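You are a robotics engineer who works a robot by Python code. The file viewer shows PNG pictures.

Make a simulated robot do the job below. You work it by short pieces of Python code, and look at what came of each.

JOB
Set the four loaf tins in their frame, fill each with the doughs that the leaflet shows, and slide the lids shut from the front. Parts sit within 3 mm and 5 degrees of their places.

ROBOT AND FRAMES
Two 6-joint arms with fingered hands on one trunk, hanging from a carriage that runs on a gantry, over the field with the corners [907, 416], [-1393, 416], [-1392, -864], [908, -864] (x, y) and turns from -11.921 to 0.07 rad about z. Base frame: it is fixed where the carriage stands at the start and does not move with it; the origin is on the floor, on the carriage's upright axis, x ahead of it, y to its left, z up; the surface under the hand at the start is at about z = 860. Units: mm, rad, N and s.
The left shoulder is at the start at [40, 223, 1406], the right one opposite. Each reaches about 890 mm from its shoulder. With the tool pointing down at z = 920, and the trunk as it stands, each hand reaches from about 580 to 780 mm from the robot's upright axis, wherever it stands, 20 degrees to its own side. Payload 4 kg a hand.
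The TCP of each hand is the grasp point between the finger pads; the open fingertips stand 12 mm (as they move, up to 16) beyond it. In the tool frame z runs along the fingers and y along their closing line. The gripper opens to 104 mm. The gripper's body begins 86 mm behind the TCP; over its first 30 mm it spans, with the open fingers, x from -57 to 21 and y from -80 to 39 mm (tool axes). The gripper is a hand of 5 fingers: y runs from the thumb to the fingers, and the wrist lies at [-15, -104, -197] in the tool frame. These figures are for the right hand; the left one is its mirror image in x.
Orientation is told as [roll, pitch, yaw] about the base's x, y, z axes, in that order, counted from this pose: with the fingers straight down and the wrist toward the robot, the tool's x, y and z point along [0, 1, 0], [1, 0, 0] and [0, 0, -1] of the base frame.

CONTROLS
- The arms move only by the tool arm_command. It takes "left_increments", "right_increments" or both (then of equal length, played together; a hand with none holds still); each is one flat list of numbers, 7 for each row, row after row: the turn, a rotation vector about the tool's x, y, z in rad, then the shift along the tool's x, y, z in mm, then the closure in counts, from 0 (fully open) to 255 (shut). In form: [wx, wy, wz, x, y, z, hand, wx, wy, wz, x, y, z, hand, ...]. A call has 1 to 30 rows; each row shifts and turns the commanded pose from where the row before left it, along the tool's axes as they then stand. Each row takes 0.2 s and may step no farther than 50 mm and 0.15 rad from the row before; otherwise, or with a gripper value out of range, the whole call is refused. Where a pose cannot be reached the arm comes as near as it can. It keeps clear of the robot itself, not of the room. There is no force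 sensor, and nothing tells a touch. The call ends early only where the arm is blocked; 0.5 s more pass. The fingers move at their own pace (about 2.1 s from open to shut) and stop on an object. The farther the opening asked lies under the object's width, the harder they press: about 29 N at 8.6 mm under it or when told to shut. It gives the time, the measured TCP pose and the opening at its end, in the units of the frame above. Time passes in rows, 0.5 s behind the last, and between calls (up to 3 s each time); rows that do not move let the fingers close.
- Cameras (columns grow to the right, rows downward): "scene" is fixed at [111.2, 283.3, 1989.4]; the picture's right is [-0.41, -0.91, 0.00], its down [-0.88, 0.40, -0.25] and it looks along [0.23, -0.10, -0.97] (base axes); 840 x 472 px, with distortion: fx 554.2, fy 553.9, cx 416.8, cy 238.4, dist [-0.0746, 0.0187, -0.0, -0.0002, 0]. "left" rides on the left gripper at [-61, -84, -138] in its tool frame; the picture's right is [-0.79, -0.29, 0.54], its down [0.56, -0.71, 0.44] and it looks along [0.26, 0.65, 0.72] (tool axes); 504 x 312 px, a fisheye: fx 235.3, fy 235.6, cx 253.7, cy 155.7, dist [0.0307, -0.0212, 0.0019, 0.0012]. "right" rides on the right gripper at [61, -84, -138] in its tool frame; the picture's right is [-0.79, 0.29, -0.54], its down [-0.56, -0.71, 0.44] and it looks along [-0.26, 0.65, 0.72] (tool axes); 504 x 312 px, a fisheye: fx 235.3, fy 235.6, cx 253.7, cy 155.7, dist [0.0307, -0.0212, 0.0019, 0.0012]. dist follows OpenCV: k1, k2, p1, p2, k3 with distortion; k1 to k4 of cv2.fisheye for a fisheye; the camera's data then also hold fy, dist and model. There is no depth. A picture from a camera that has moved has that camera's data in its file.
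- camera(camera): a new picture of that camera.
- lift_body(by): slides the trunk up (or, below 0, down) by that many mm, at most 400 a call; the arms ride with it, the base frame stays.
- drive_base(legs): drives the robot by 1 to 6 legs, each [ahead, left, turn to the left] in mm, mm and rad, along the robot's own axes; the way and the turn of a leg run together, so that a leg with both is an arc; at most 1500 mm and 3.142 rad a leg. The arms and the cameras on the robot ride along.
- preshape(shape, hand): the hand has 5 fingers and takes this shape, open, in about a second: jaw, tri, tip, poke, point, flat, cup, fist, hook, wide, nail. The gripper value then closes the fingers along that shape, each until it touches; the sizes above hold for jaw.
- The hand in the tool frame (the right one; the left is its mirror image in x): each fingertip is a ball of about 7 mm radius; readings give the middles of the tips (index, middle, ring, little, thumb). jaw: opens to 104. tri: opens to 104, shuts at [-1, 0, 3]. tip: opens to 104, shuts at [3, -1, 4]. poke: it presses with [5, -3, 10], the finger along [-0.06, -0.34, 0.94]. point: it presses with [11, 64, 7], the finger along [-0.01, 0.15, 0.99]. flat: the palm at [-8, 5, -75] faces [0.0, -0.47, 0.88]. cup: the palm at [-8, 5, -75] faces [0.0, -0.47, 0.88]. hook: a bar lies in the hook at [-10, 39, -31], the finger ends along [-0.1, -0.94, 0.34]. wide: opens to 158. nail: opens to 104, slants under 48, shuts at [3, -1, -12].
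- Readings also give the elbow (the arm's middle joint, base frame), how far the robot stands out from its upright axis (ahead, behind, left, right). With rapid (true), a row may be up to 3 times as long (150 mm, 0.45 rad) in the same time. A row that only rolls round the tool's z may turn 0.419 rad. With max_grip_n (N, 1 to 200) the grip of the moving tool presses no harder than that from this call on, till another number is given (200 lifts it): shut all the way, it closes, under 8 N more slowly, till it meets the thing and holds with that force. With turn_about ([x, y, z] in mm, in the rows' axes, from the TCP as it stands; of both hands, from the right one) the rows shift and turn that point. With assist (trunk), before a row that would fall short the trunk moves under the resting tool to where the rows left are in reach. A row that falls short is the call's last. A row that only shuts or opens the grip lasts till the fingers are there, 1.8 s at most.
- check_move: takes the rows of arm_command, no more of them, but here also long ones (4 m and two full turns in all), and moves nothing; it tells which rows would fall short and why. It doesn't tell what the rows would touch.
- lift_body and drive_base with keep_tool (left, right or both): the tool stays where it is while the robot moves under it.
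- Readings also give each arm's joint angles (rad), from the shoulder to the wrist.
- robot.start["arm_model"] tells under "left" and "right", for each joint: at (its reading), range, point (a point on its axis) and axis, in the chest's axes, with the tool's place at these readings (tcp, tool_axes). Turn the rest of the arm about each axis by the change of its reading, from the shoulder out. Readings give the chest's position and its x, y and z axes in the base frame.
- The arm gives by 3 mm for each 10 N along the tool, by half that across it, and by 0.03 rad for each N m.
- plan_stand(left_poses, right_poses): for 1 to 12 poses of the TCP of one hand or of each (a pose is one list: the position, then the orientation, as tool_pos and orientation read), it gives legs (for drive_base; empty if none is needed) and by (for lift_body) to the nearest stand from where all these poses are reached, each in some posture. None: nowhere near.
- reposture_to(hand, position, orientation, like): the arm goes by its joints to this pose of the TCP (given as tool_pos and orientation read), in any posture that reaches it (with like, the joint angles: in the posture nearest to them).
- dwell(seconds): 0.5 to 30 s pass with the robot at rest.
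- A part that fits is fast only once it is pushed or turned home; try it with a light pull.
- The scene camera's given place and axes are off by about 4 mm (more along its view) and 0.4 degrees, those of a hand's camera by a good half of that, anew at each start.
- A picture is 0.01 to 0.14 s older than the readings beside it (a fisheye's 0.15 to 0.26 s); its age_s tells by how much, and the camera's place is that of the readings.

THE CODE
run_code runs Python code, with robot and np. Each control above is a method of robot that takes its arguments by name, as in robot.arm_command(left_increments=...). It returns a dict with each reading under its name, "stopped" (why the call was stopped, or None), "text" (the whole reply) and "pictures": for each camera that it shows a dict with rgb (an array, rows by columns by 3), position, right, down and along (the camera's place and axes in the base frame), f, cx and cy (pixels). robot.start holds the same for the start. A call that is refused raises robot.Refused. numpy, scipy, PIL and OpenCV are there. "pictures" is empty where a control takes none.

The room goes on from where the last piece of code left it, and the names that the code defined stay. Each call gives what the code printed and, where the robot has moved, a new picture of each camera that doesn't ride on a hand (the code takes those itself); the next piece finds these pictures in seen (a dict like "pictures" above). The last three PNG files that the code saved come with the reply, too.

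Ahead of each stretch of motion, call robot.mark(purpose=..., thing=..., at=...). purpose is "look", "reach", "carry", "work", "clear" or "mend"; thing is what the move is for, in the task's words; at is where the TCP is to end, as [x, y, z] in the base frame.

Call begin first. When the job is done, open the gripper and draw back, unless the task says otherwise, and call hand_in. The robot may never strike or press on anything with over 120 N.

Request:
begin()

```text
The code runs in /workdir/runs/start0.
clock: 0.0
left_tool_pos: [476.6, 206.8, 1064.4]
left_orientation: [-0.007, 0.0, -0.007]
left_gripper_width: 103.6
left_shape: jaw
left_fingertips: [[-11.3, 58.3, 2.8], [10.5, 59.5, 3.7], [30.9, 58.6, 0.4], [55.3, 54.7, -17.9], [-0.2, -57.7, 1.9]]
left_joint angles: [0.182, 0.304, 0.0, 2.119, -2.861, 1.632, -2.983]
left_elbow: [129.8, 325.7, 1088.7]
right_tool_pos: [478.7, -200.2, 1115.7]
right_orientation: [0.004, 0.0, 0.001]
right_gripper_width: 103.7
right_shape: jaw
right_fingertips: [[10.7, 57.5, 3.4], [-9.6, 58.6, 4.1], [-31.1, 59.5, -0.1], [-55.4, 55.1, -17.3], [0.1, -60.4, 2.0]]
right_joint angles: [0.302, 0.286, 0.0, 2.176, -2.861, 1.81, -2.974]
right_elbow: [166.7, -320.6, 1097.4]
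trunk travel left (down, up): [-579.0, 221.0]
robot x, y, heading: [0.9, -0.7, 0.004]
stands out: [555.0, 94.0, 389.0, 383.0]
chest position: [-0.0, -0.1, 1406.6]
chest axes: [[1.0, 0.0, 0.0], [0.0, 1.0, 0.0], [0.0, 0.0, 1.0]]
at 0 s; pictures: scene
```

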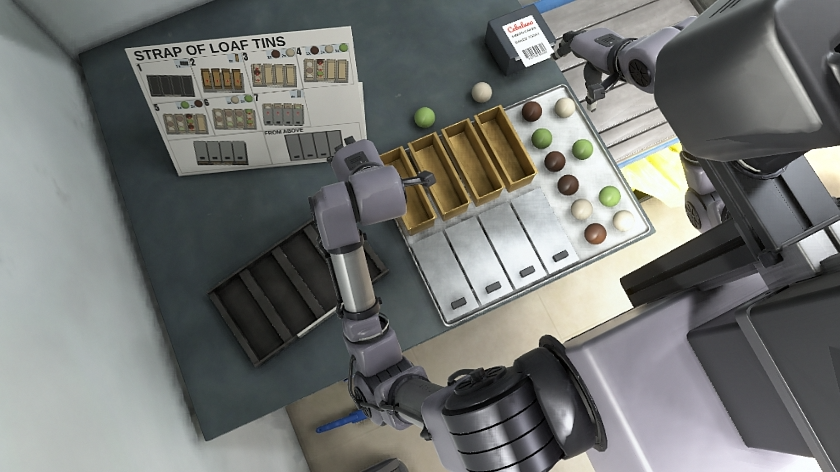

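```python
import cv2, json
from PIL import Image
print(robot.start.keys())
print(robot.start['arm_model'])
P={}
for c in ['scene','left','right']:
    r=robot.camera(camera=c)
    p=r['pictures'][c]; P[c]=p
    print(c,{k:v for k,v in p.items() if k!='rgb'})
s=P['scene']['rgb']
Image.fromarray(s).resize((1680,944),Image.LANCZOS).save('s.png')
Image.fromarray(P['left']['rgb']).resize((1512,936),Image.LANCZOS).save('l.png')
Image.fromarray(P['right']['rgb']).resize((1512,936),Image.LANCZOS).save('r.png')
```

```text
dict_keys(['stopped', 'text', 'clock', 'left_tool_pos', 'left_orientation', 'left_gripper_width', 'left_shape', 'left_fingertips', 'left_joint angles', 'left_elbow', 'right_tool_pos', 'right_orientation', 'right_gripper_width', 'right_shape', 'right_fingertips', 'right_joint angles', 'right_elbow', 'trunk travel left (down, up)', 'robot x, y, heading', 'stands out', 'chest position', 'chest axes', 'pictures', 'arm_model'])
{'left': {'at': [0.18134, 0.30369, 0.0, 2.11883, -2.86007, 1.63188, -2.98364], 'range': [[-1.15192, 2.96706], [-0.40143, 2.56563], [0.0, 0.0], [0.03491, 2.51327], [-2.86234, 2.86234], [-2.00713, 2.00713], [-3.00197, 3.00197]], 'point': [[40.0, 152.4, 0.0], [40.0, 223.0, 0.0], [57.8, 253.9, -96.9], [129.0, 325.9, -317.5], [223.1, 318.2, -275.4], [372.3, 223.7, -145.7], [405.4, 223.1, -189.6]], 'axis': [[0.0, -1.0, 0.0], [0.9836, 0.0, 0.1804], [0.0, 0.0, 0.0], [0.0539, -0.9542, -0.2941], [-0.7498, 0.1558, -0.643], [0.1314, 0.9876, 0.0861], [-0.6014, 0.0104, 0.7989]], 'slides': [False, False, False, False, False, False, False], 'tcp': [476.6, 206.4, -342.9], 'tool_axes': [[0.0058, 0.9999, -0.0087], [1.0, -0.0058, -0.0004], [-0.0005, -0.0087, -1.0]]}, 'right': {'at': [0.30264, 0.28676, 0.0, 2.17643, -2.86007, 1.81008, -2.97404], 'range': [[-1.15192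, 2.96706], [-0.40143, 2.56563], [0.0, 0.0], [0.03491, 2.51327], [-2.86234, 2.86234], [-2.00713, 2.00713], [-3.00197, 3.00197]], 'point': [[40.0, -152.3, 0.0], [40.0, -223.0, 0.0], [69.5, -252.2, -94.5], [167.3, -320.3, -306.0], [252.3, -311.5, -248.0], [374.5, -215.9, -93.1], [407.6, -215.7, -137.1]], 'axis': [[0.0, -1.0, 0.0], [-0.9546, 0.0, -0.298], [0.0, 0.0, 0.0], [-0.0843, -0.9592, 0.27], [0.6221, 0.161, 0.7662], [-0.1353, 0.986, -0.0974], [0.6017, 0.0037, -0.7987]], 'slides': [False, False, False, False, False, False, False], 'tcp': [478.9, -200.1, -290.3], 'tool_axes': [[-0.0021, 1.0, 0.003], [1.0, 0.0021, -0.0001], [-0.0001, 0.003, -1.0]]}}
scene {'position': array([ 111.2,  283.3, 1989.4]), 'right': array([-0.4138, -0.9104,  0.    ]), 'down': array([-0.881 ,  0.4004, -0.252 ]), 'along': array([ 0.2294, -0.1043, -0.9677]), 'f': 554.2, 'cx': 416.8, 'cy': 238.4, 'fy': 553.9, 'dist': array([-0.0746,  0.0187, -0.    , -0.0002,  0.    ]), 'model': 'radial', 'age_s': 0.044}
left {'position': array([ 392.6,  146.4, 1202.2]), 'right': array([-0.294 , -0.7917, -0.5357]), 'down': array([-0.7025,  0.5589, -0.4405]), 'along': array([ 0.6482,  0.2468, -0.7204]), 'f': 235.3, 'cx': 253.7, 'cy': 155.7, 'fy': 235.6, 'dist': array([ 0.0307, -0.0212,  0.0019,  0.0012]), 'model': 'fisheye', 'age_s': 0.239}
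right {'position': array([ 395.2, -140. , 1252.8]), 'right': array([ 0.2914, -0.7897,  0.5399]), 'down': array([-0.7047, -0.5589, -0.4371]), 'along': array([ 0.6469, -0.2531, -0.7194]), 'f': 235.3, 'cx': 253.7, 'cy': 155.7, 'fy': 235.6, 'dist': array([ 0.0307, -0.0212,  0.0019,  0.0012]), 'model': 'fisheye', 'age_s': 0.174}
at 0 s; pictures: s.png, l.png, r.png
```

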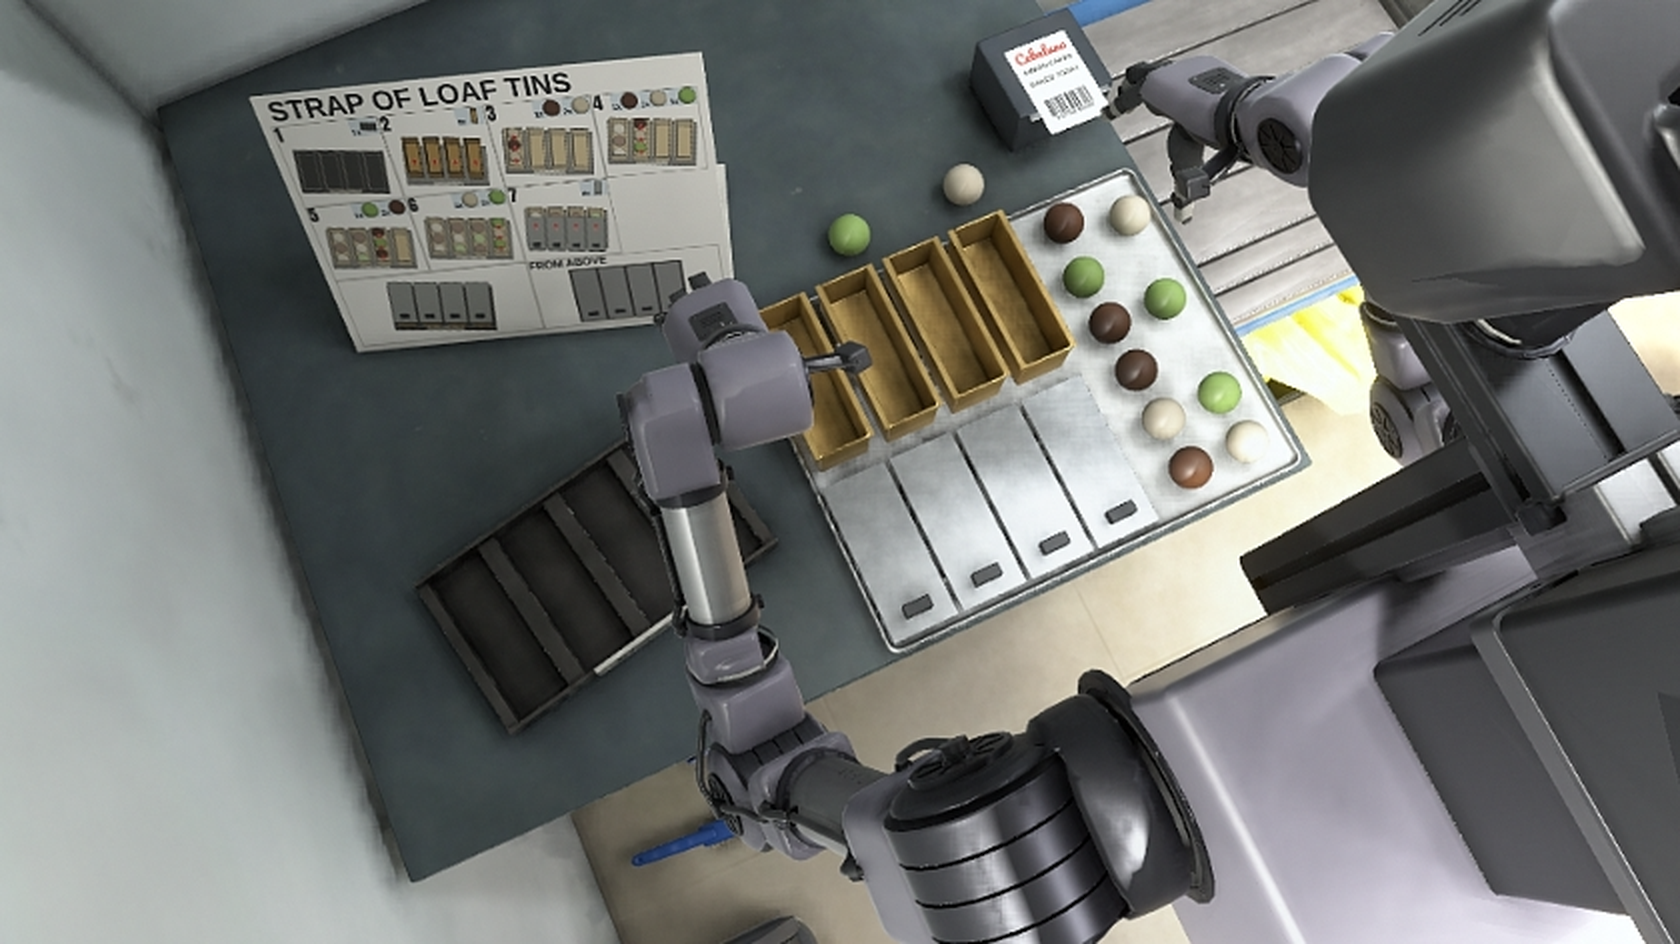

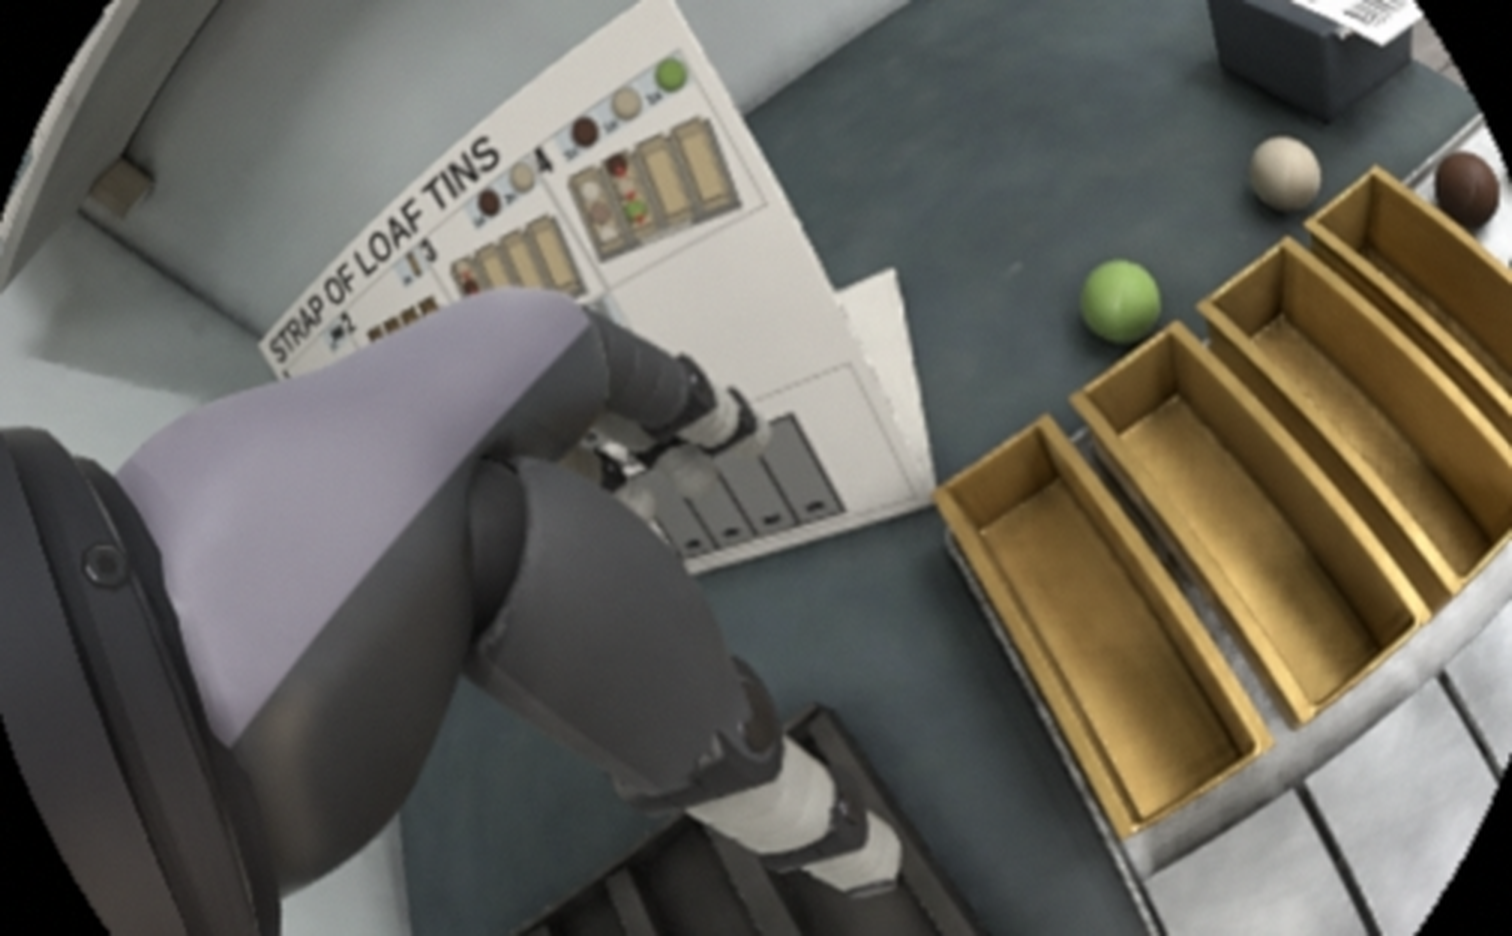

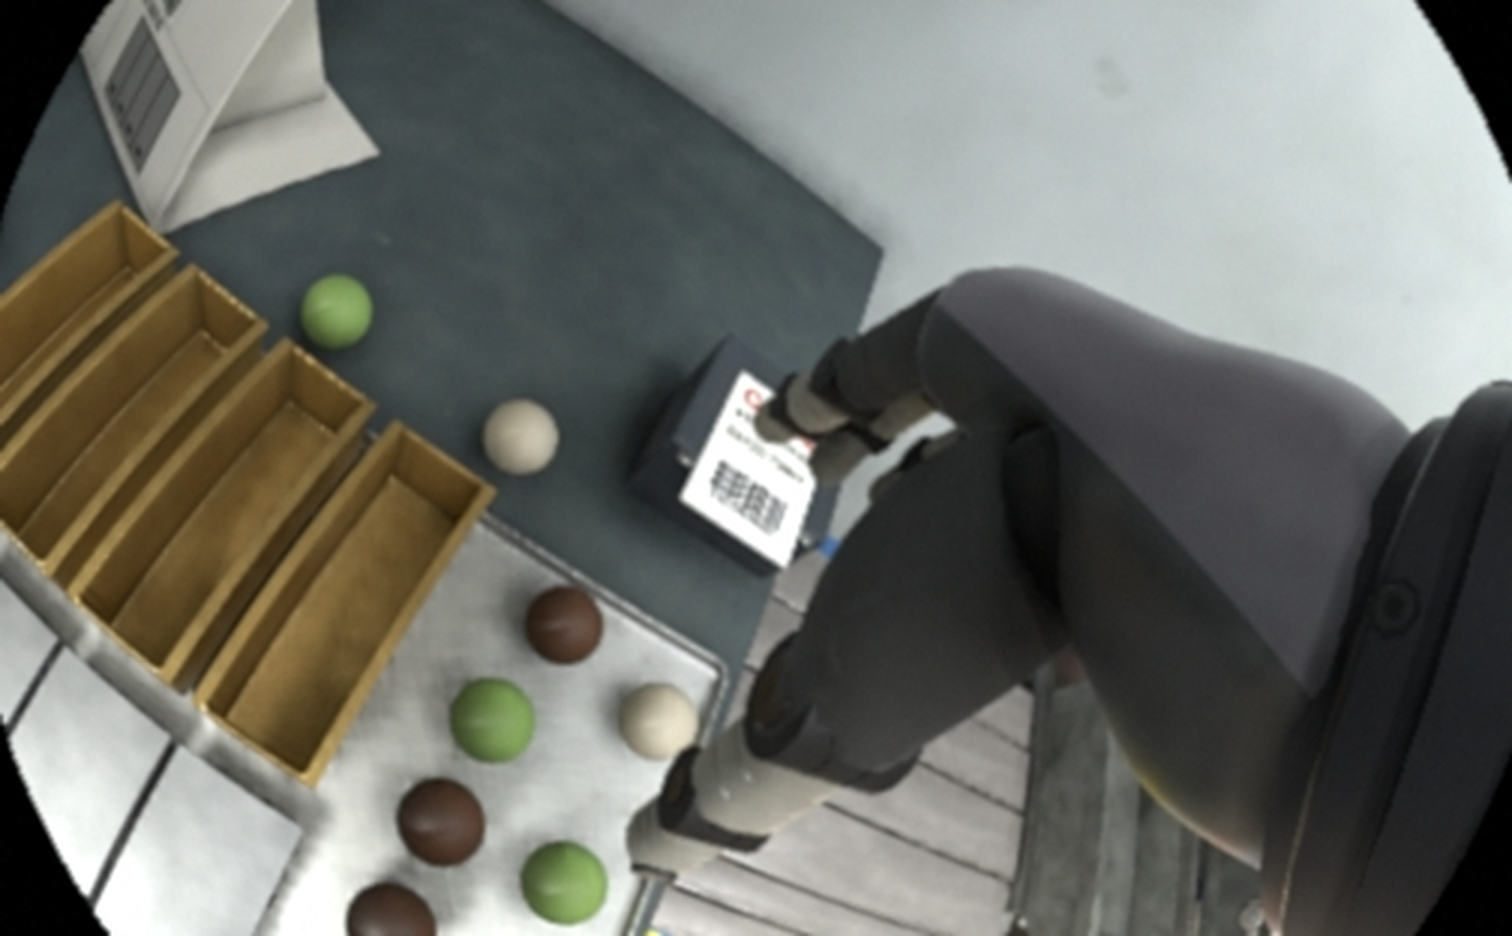

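```python
def grab(c,n=1):
    ims=[]
    for i in range(n):
        p=robot.camera(camera=c)['pictures'][c]; ims.append(p['rgb'].astype(np.float32))
    p=dict(p); p['rgb']=np.clip(np.mean(ims,0)+.5,0,255).astype(np.uint8); p['std']=np.std(ims,0).mean()
    return p
def crop(p,x0,y0,x1,y1,k,name,gamma=1.0):
    a=p['rgb'][y0:y1,x0:x1]
    if gamma!=1: a=(255*(a/255.)**gamma).astype(np.uint8)
    Image.fromarray(a).resize(((x1-x0)*k,(y1-y0)*k),Image.BICUBIC).save(name)
S0=grab('scene',8); L0=grab('left',8); R0=grab('right',8)
print(S0['std'],L0['std'])
crop(S0,120,20,375,180,7,'a.png')
crop(S0,235,40,360,100,14,'b.png')
crop(S0,145,85,270,145,14,'c.png')
```

```text
0.68918425 3.0832758
at 0 s; pictures: a.png, b.png, c.png
```

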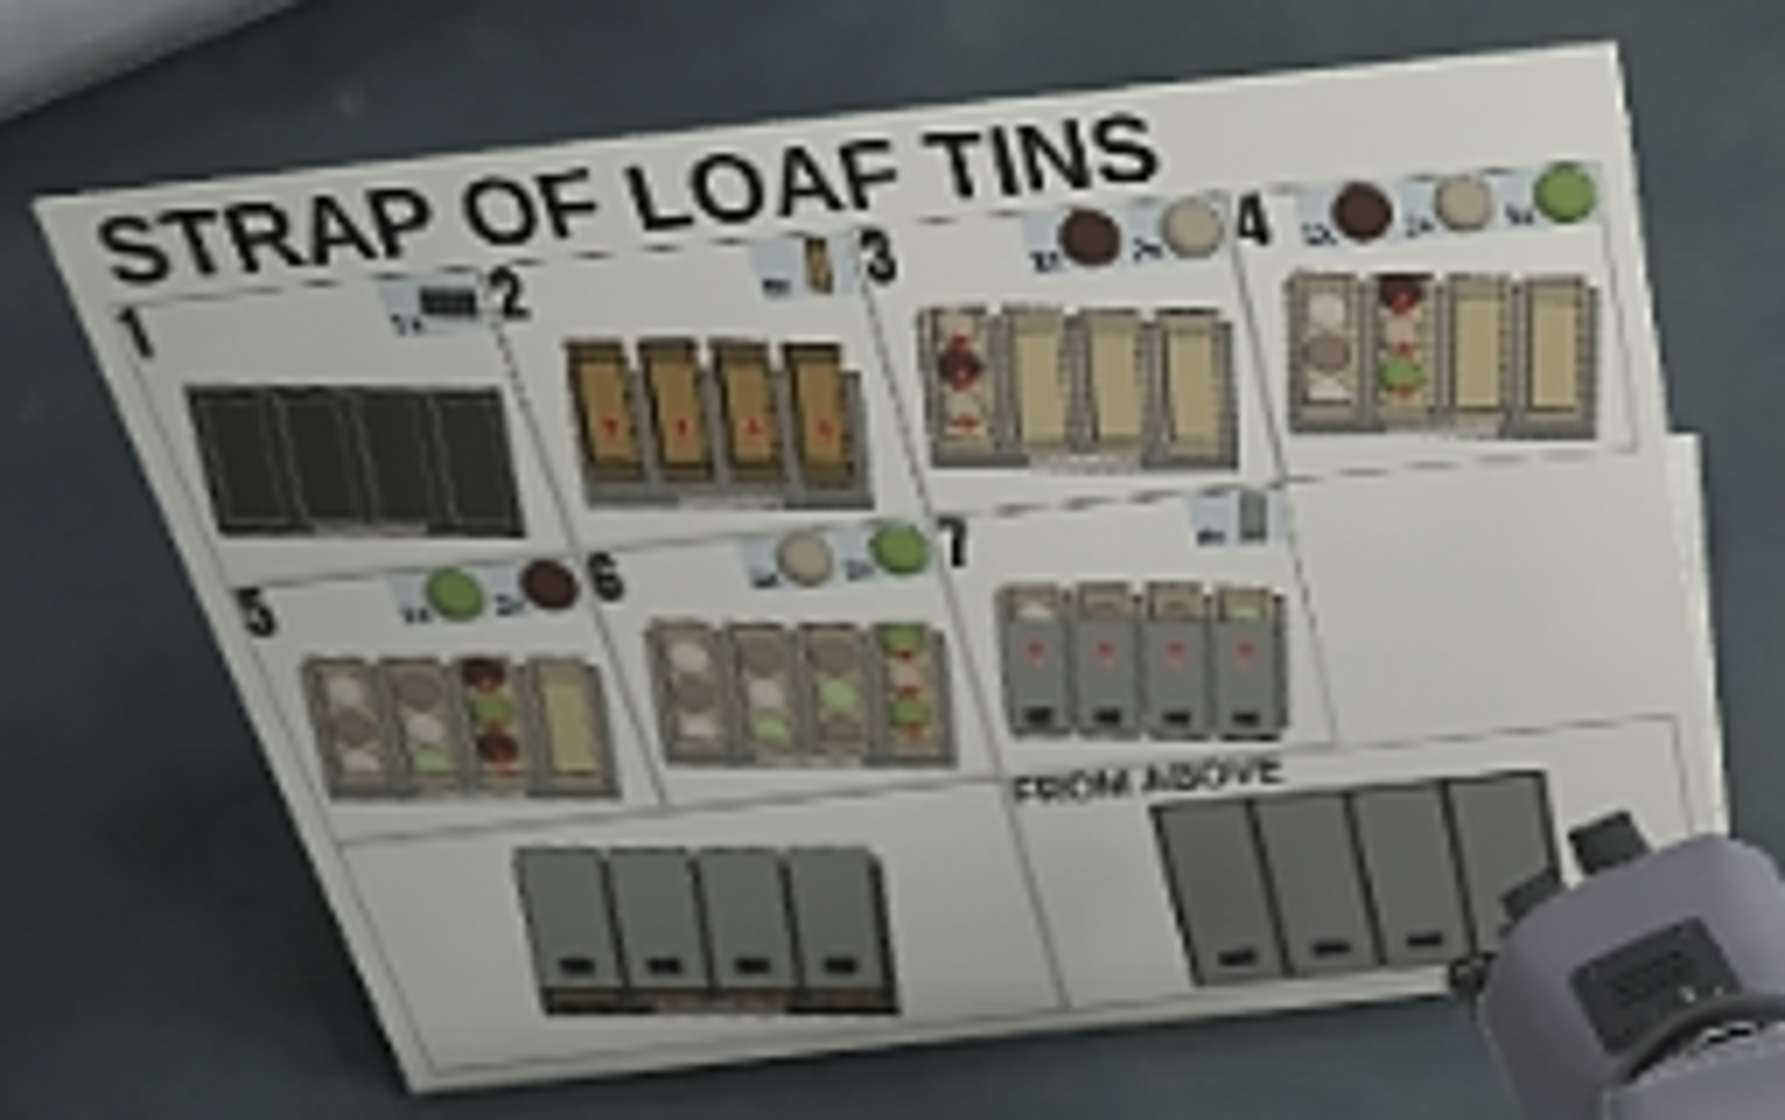

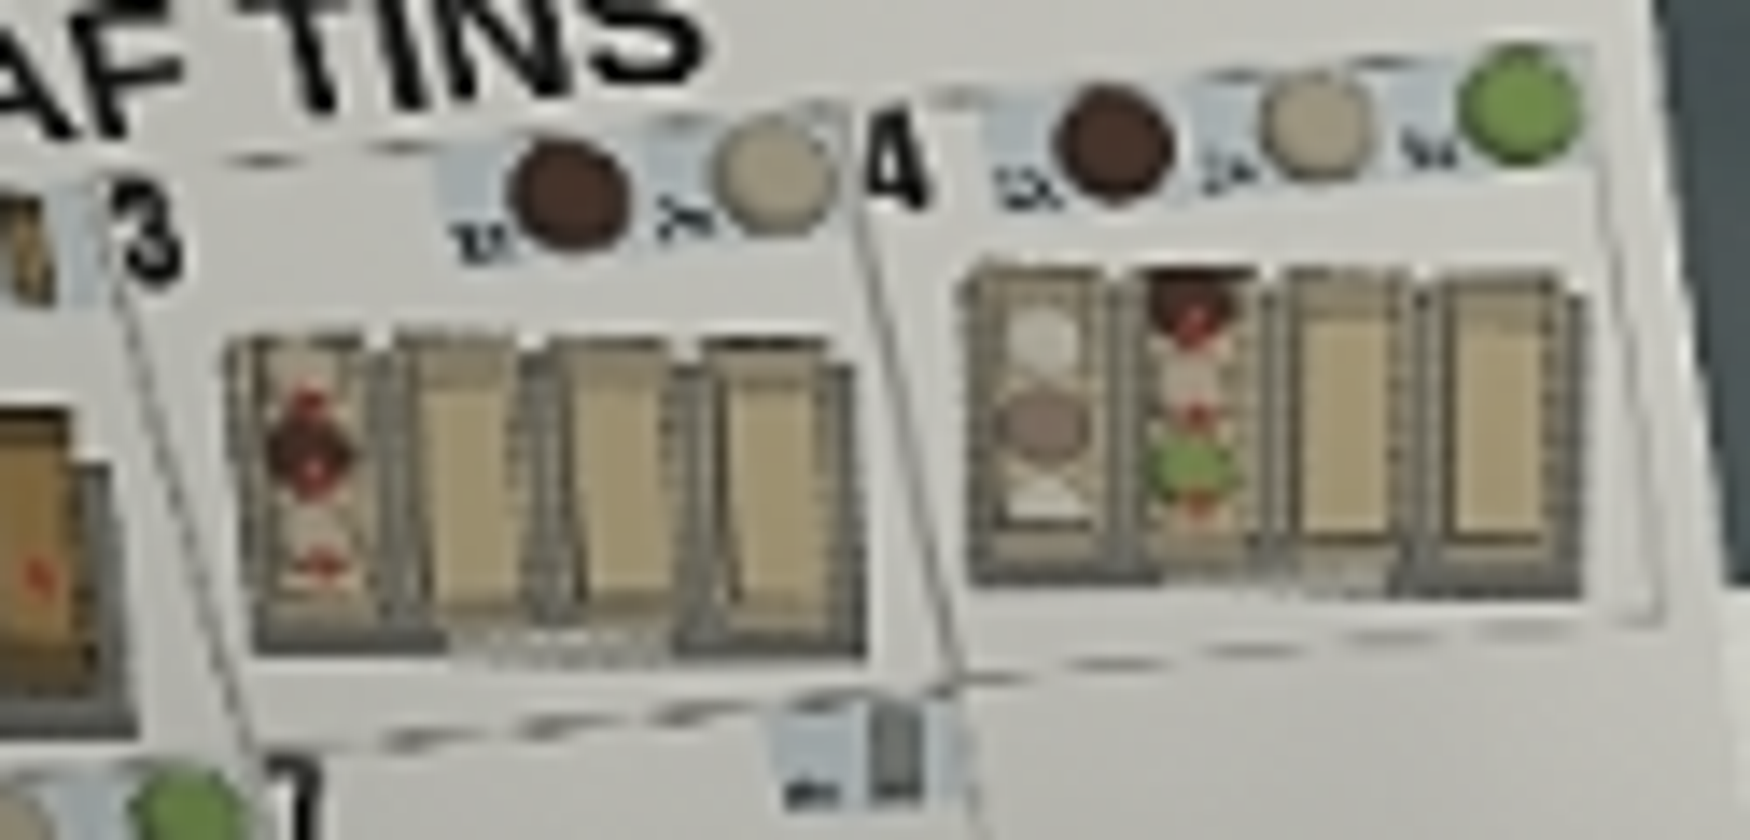

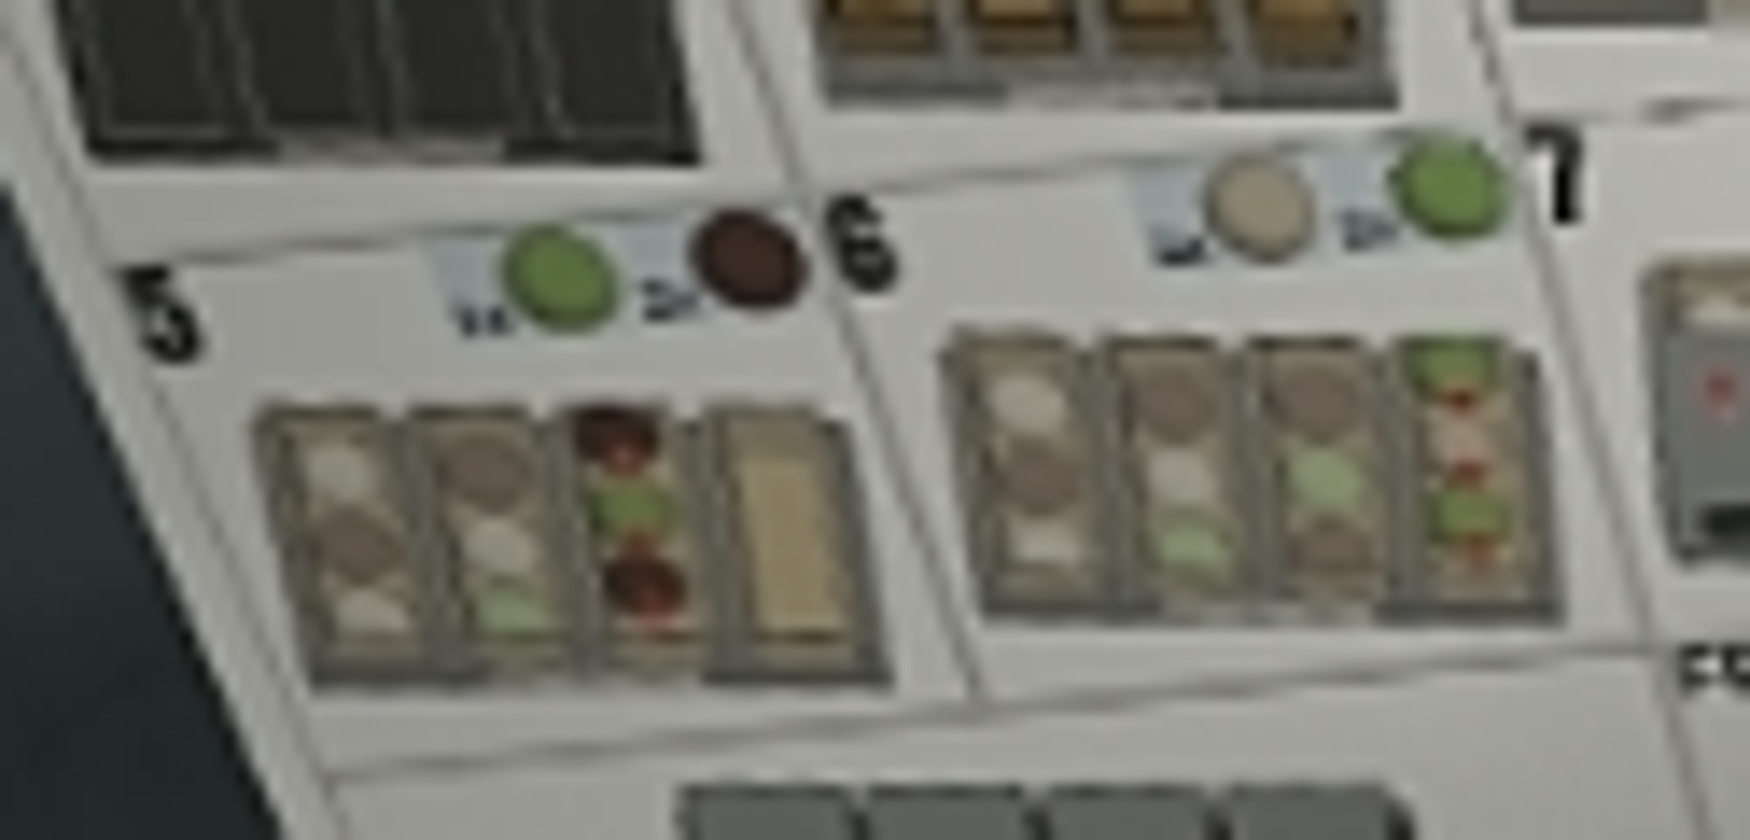

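```python
from scipy.spatial.transform import Rotation as Rot
from scipy.optimize import least_squares
np.set_printoptions(precision=3,suppress=True,linewidth=160)
def camR(p):
    M=np.array([p['right'],p['down'],p['along']],float)
    U,_,Vt=np.linalg.svd(M); return U@Vt
def proj(p,X):
    X=np.asarray(X,float); sh=X.shape[:-1]; X=X.reshape(-1,3)
    c=(X-p['position'])@camR(p).T
    d=p['dist']
    if p['model']=='fisheye':
        r=np.hypot(c[:,0],c[:,1]); th=np.arctan2(r,c[:,2])
        td=th*(1+d[0]*th**2+d[1]*th**4+d[2]*th**6+d[3]*th**8)
        s=td/np.maximum(r,1e-9); x=c[:,0]*s; y=c[:,1]*s
    else:
        x=c[:,0]/c[:,2]; y=c[:,1]/c[:,2]; r2=x*x+y*y
        k=1+d[0]*r2+d[1]*r2*r2+d[4]*r2**3
        x,y=x*k+2*d[2]*x*y+d[3]*(r2+2*x*x), y*k+d[2]*(r2+2*y*y)+2*d[3]*x*y
    return np.stack([x*p['f']+p['cx'],y*p['fy']+p['cy']],-1).reshape(sh+(2,))
def ray(p,uv):
    u,v=uv; x=(u-p['cx'])/p['f']; y=(v-p['cy'])/p['fy']; d=p['dist']
    if p['model']=='fisheye':
        td=np.hypot(x,y); th=td
        for i in range(30): th=td/(1+d[0]*th**2+d[1]*th**4+d[2]*th**6+d[3]*th**8)
        c=np.array([x/td*np.sin(th),y/td*np.sin(th),np.cos(th)])
    else:
        K=np.array([[p['f'],0,p['cx']],[0,p['fy'],p['cy']],[0,0,1]])
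        q=cv2.undistortPoints(np.array([[[u,v]]],float),K,np.array(d))[0,0]
        c=np.array([q[0],q[1],1]); c/=np.linalg.norm(c)
    return camR(p).T@c
def onz(p,uv,z):
    r=ray(p,uv); return p['position']+r*(z-p['position'][2])/r[2]
def tri(obs):
    A=np.zeros((3,3)); b=np.zeros(3)
    for p,uv in obs:
        r=ray(p,uv); M=np.eye(3)-np.outer(r,r); A+=M; b+=M@p['position']
    X=np.linalg.solve(A,b)
    return X,[np.round(proj(p,X)-uv,1) for p,uv in obs]
def ortho(p,z,x0,x1,y0,y1,k,name=None,gamma=1.0,grid=50,org=(0,0),ang=0):
    # picture: up = +x, left = +y
    xs=np.arange(x1,x0,-1/k); ys=np.arange(y1,y0,-1/k)
    Y,X=np.meshgrid(ys,xs)
    ca,sa=np.cos(ang),np.sin(ang)
    W=np.stack([org[0]+ca*X-sa*Y,org[1]+sa*X+ca*Y,np.full_like(X,z)],-1)
    uv=proj(p,W).astype(np.float32)
    a=p['rgb']
    if gamma!=1: a=(255*(a/255.)**gamma).astype(np.uint8)
    im=cv2.remap(a,uv[...,0],uv[...,1],cv2.INTER_CUBIC)
    if grid:
        for x in np.arange(np.ceil(x0/grid)*grid,x1,grid):
            r=int(round((x1-x)*k)); cv2.line(im,(0,r),(14,r),(255,0,0),1); cv2.putText(im,str(int(x)),(16,r+4),0,.45,(255,0,0),1)
            for y in np.arange(np.ceil(y0/grid)*grid,y1,grid):
                c=int(round((y1-y)*k)); cv2.drawMarker(im,(c,r),(255,0,0),0,7,1)
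        for y in np.arange(np.ceil(y0/grid)*grid,y1,grid):
            c=int(round((y1-y)*k)); cv2.putText(im,str(int(y)),(c-12,14),0,.45,(255,0,0),1)
    if name: Image.fromarray(im).save(name)
    return im
crop(S0,370,70,660,335,5,'a.png')
crop(S0,195,205,405,375,7,'b.png',0.55)
ortho(S0,860,100,750,-250,700,1.8,'c.png',0.7)
```

```text
at 0 s; pictures: a.png, b.png, c.png
```

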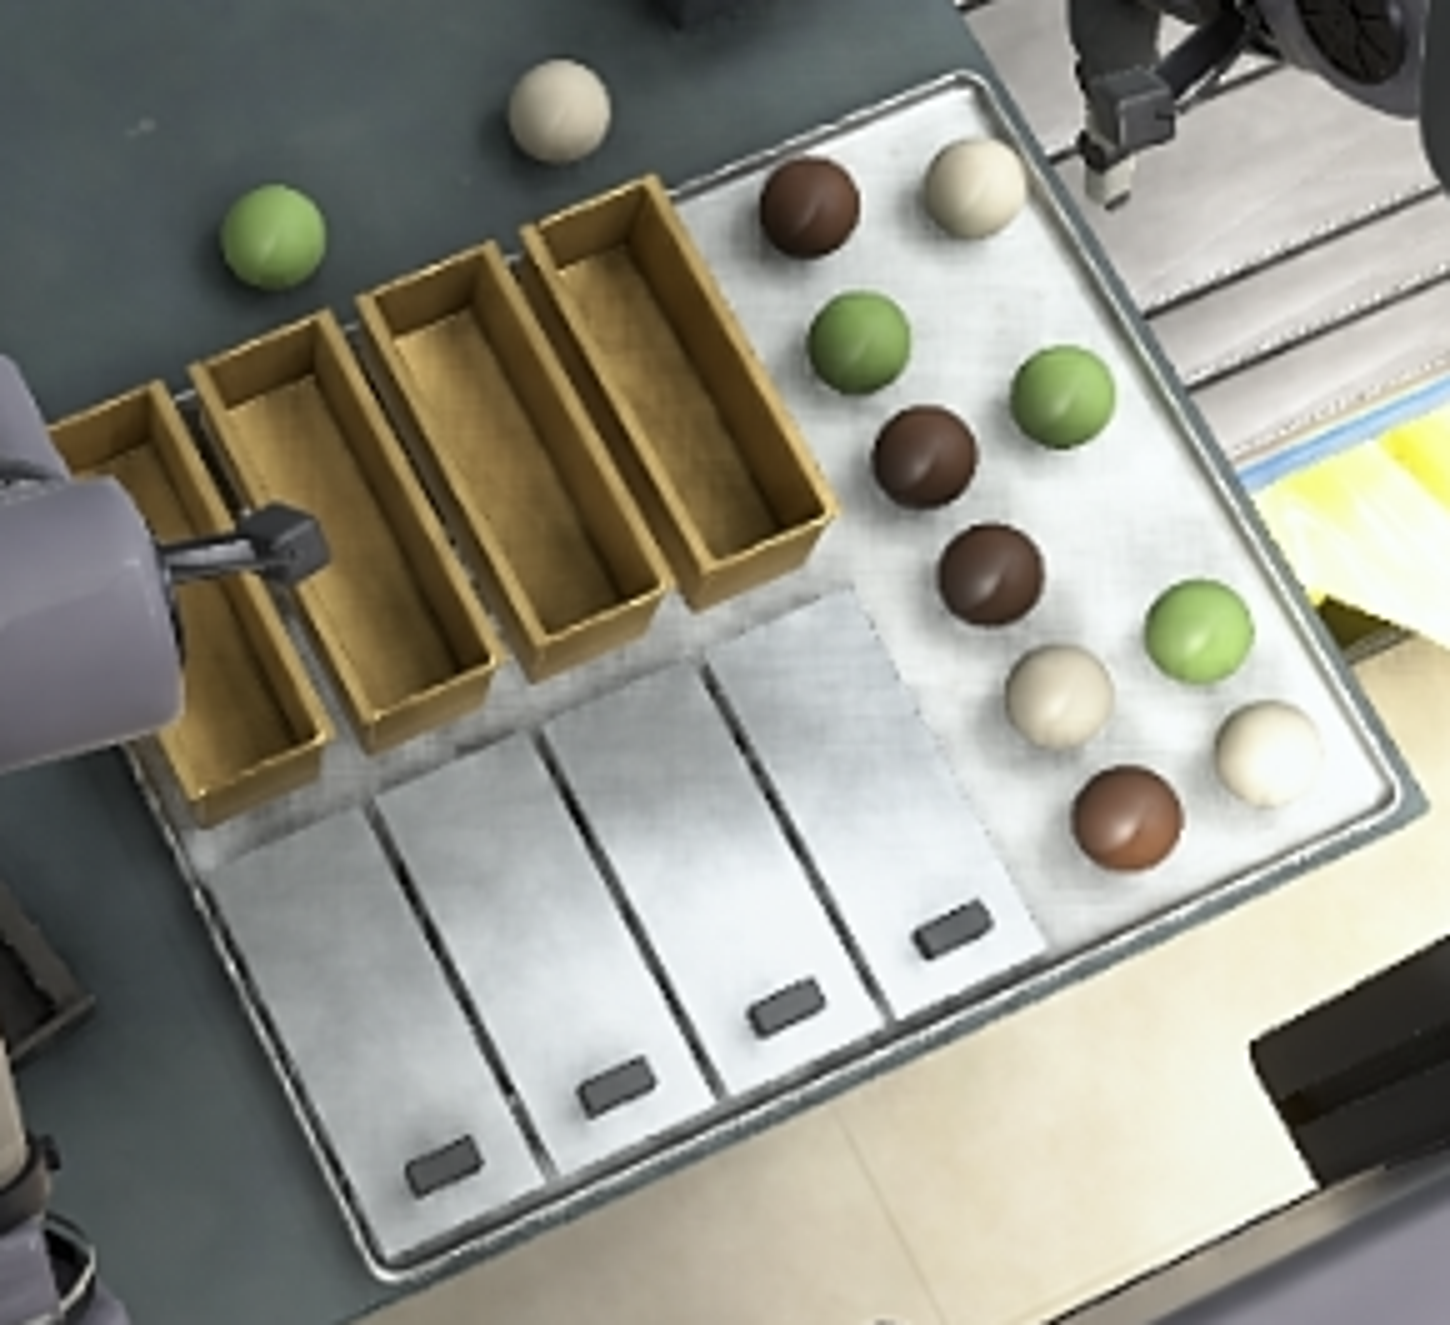

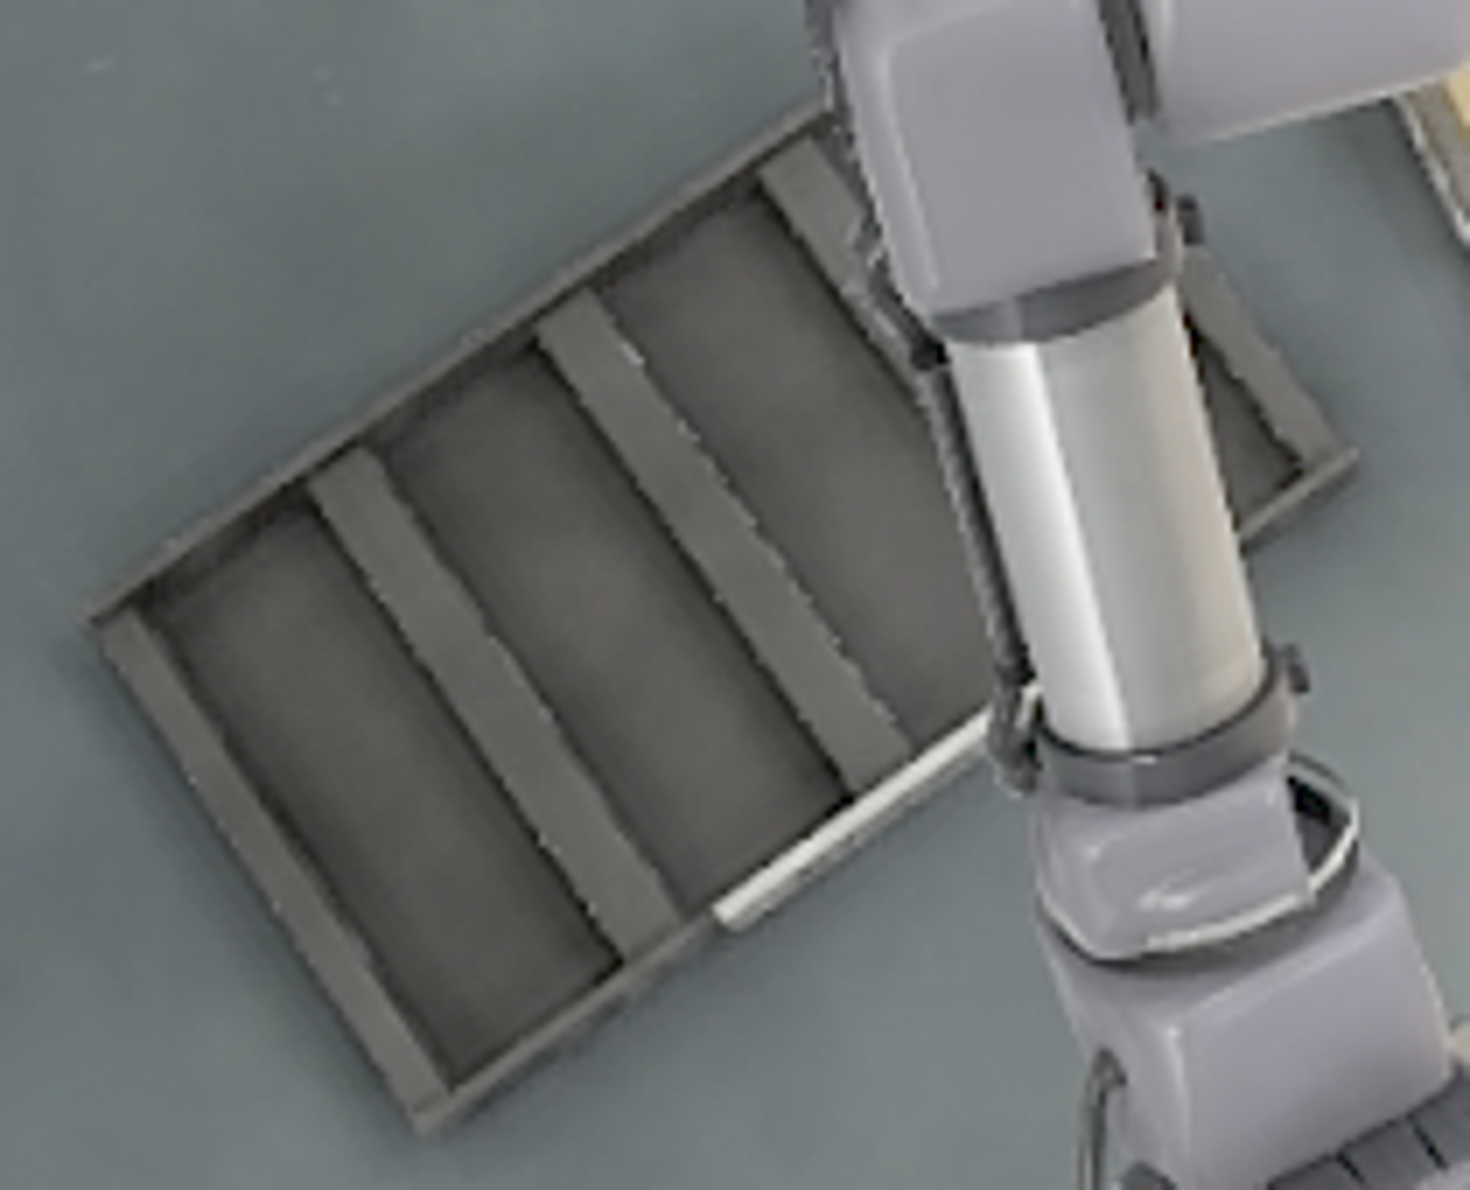

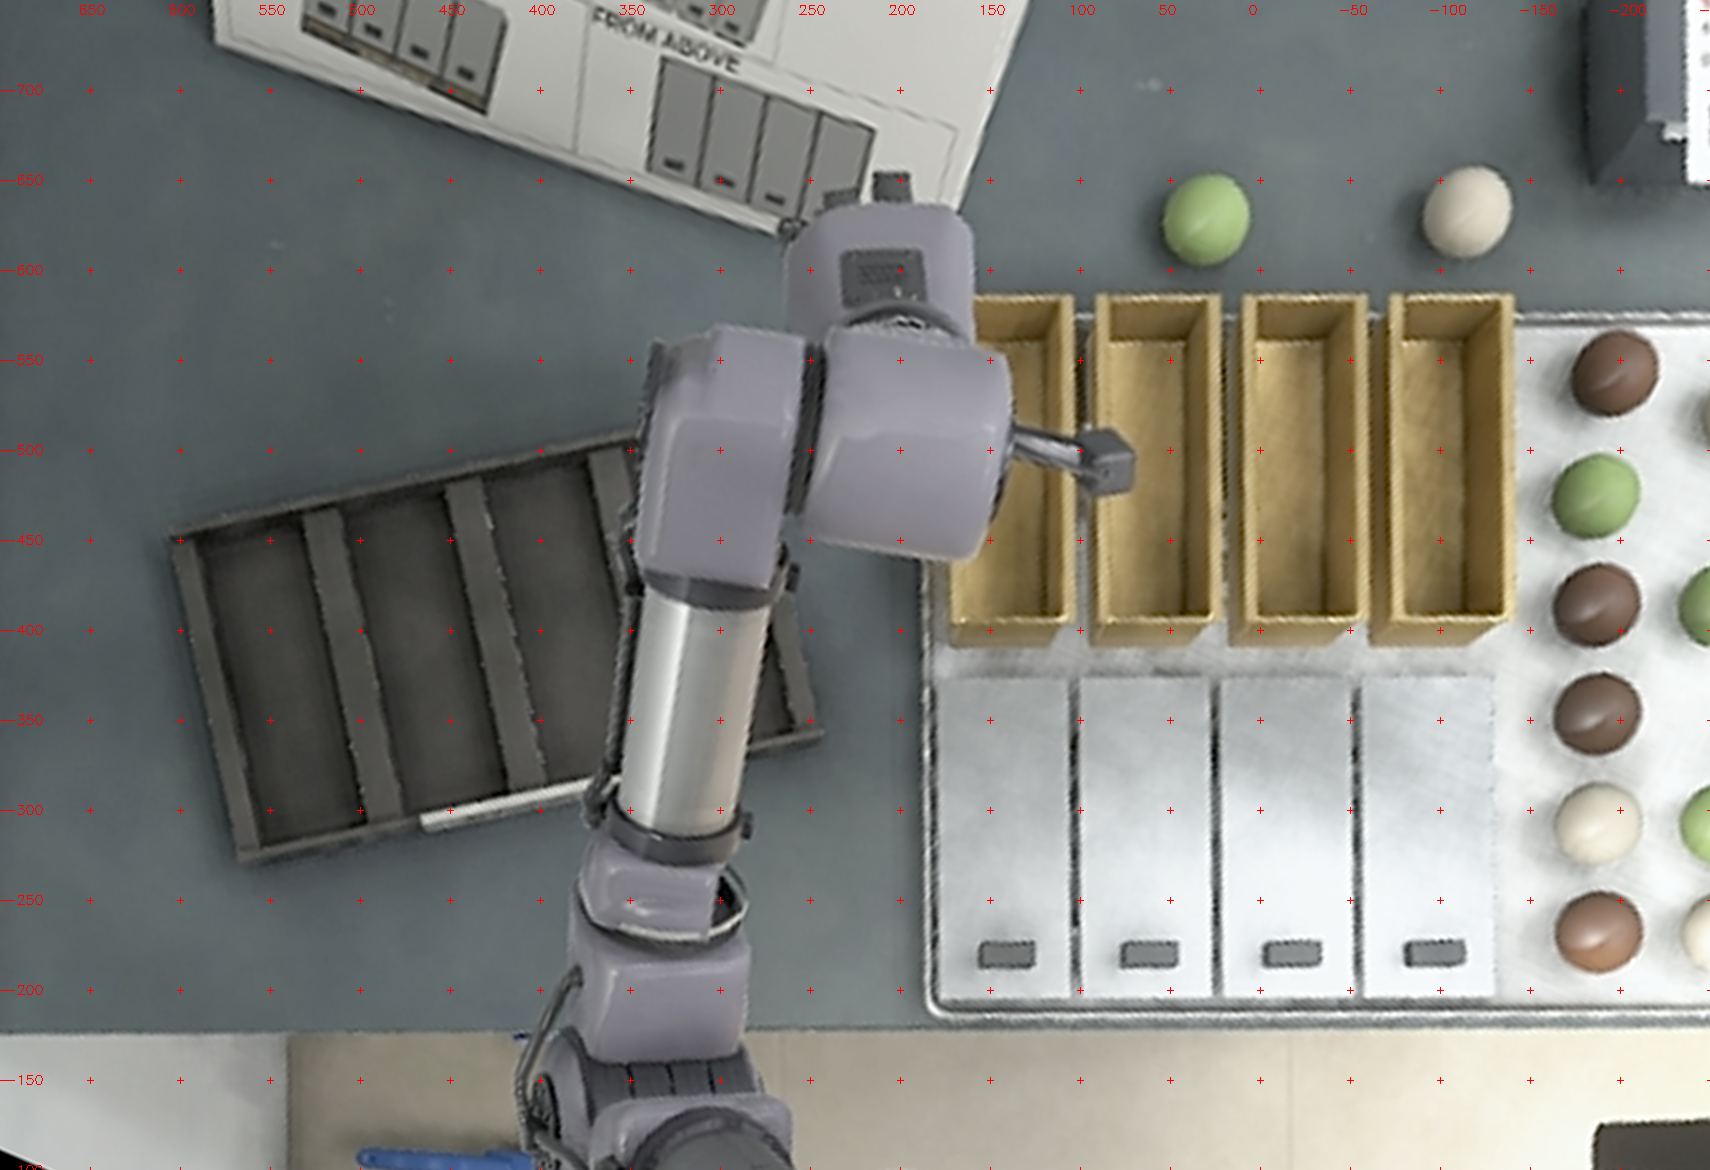

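```python
def cropg(p,x0,y0,x1,y1,k,name,gamma=1.0,step=10,pts=None,segs=None):
    a=p['rgb']
    if gamma!=1: a=(255*(a/255.)**gamma).astype(np.uint8)
    xs=x0+np.arange((x1-x0)*k)/k; ys=y0+np.arange((y1-y0)*k)/k
    X,Y=np.meshgrid(xs,ys)
    im=cv2.remap(a,X.astype(np.float32),Y.astype(np.float32),cv2.INTER_CUBIC)
    if step:
        for x in range(int(np.ceil(x0/step)*step),x1,step):
            cv2.putText(im,str(x),(int((x-x0)*k)-10,12),0,.4,(255,0,0),1)
            for y in range(int(np.ceil(y0/step)*step),y1,step):
                cv2.circle(im,(int((x-x0)*k),int((y-y0)*k)),1,(255,0,0),-1)
        for y in range(int(np.ceil(y0/step)*step),y1,step):
            cv2.putText(im,str(y),(0,int((y-y0)*k)+4),0,.4,(255,0,0),1)
    if pts is not None:
        for q in proj(p,np.array(pts)):
            cv2.drawMarker(im,(int(round((q[0]-x0)*k)),int(round((q[1]-y0)*k))),(0,255,255),0,11,1)
    if segs is not None:
        for A,B in segs:
            q=(proj(p,np.linspace(A,B,20))-[x0,y0])*k
            cv2.polylines(im,[np.round(q*16).astype(np.int32)],False,(0,255,255),1,cv2.LINE_AA,4)
    Image.fromarray(im).save(name)
cropg(L0,300,40,504,312,5,'a.png')
cropg(R0,0,55,245,312,5,'b.png')
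cropg(S0,370,75,550,245,8,'c.png')
```

```text
at 0 s; pictures: a.png, b.png, c.png
```

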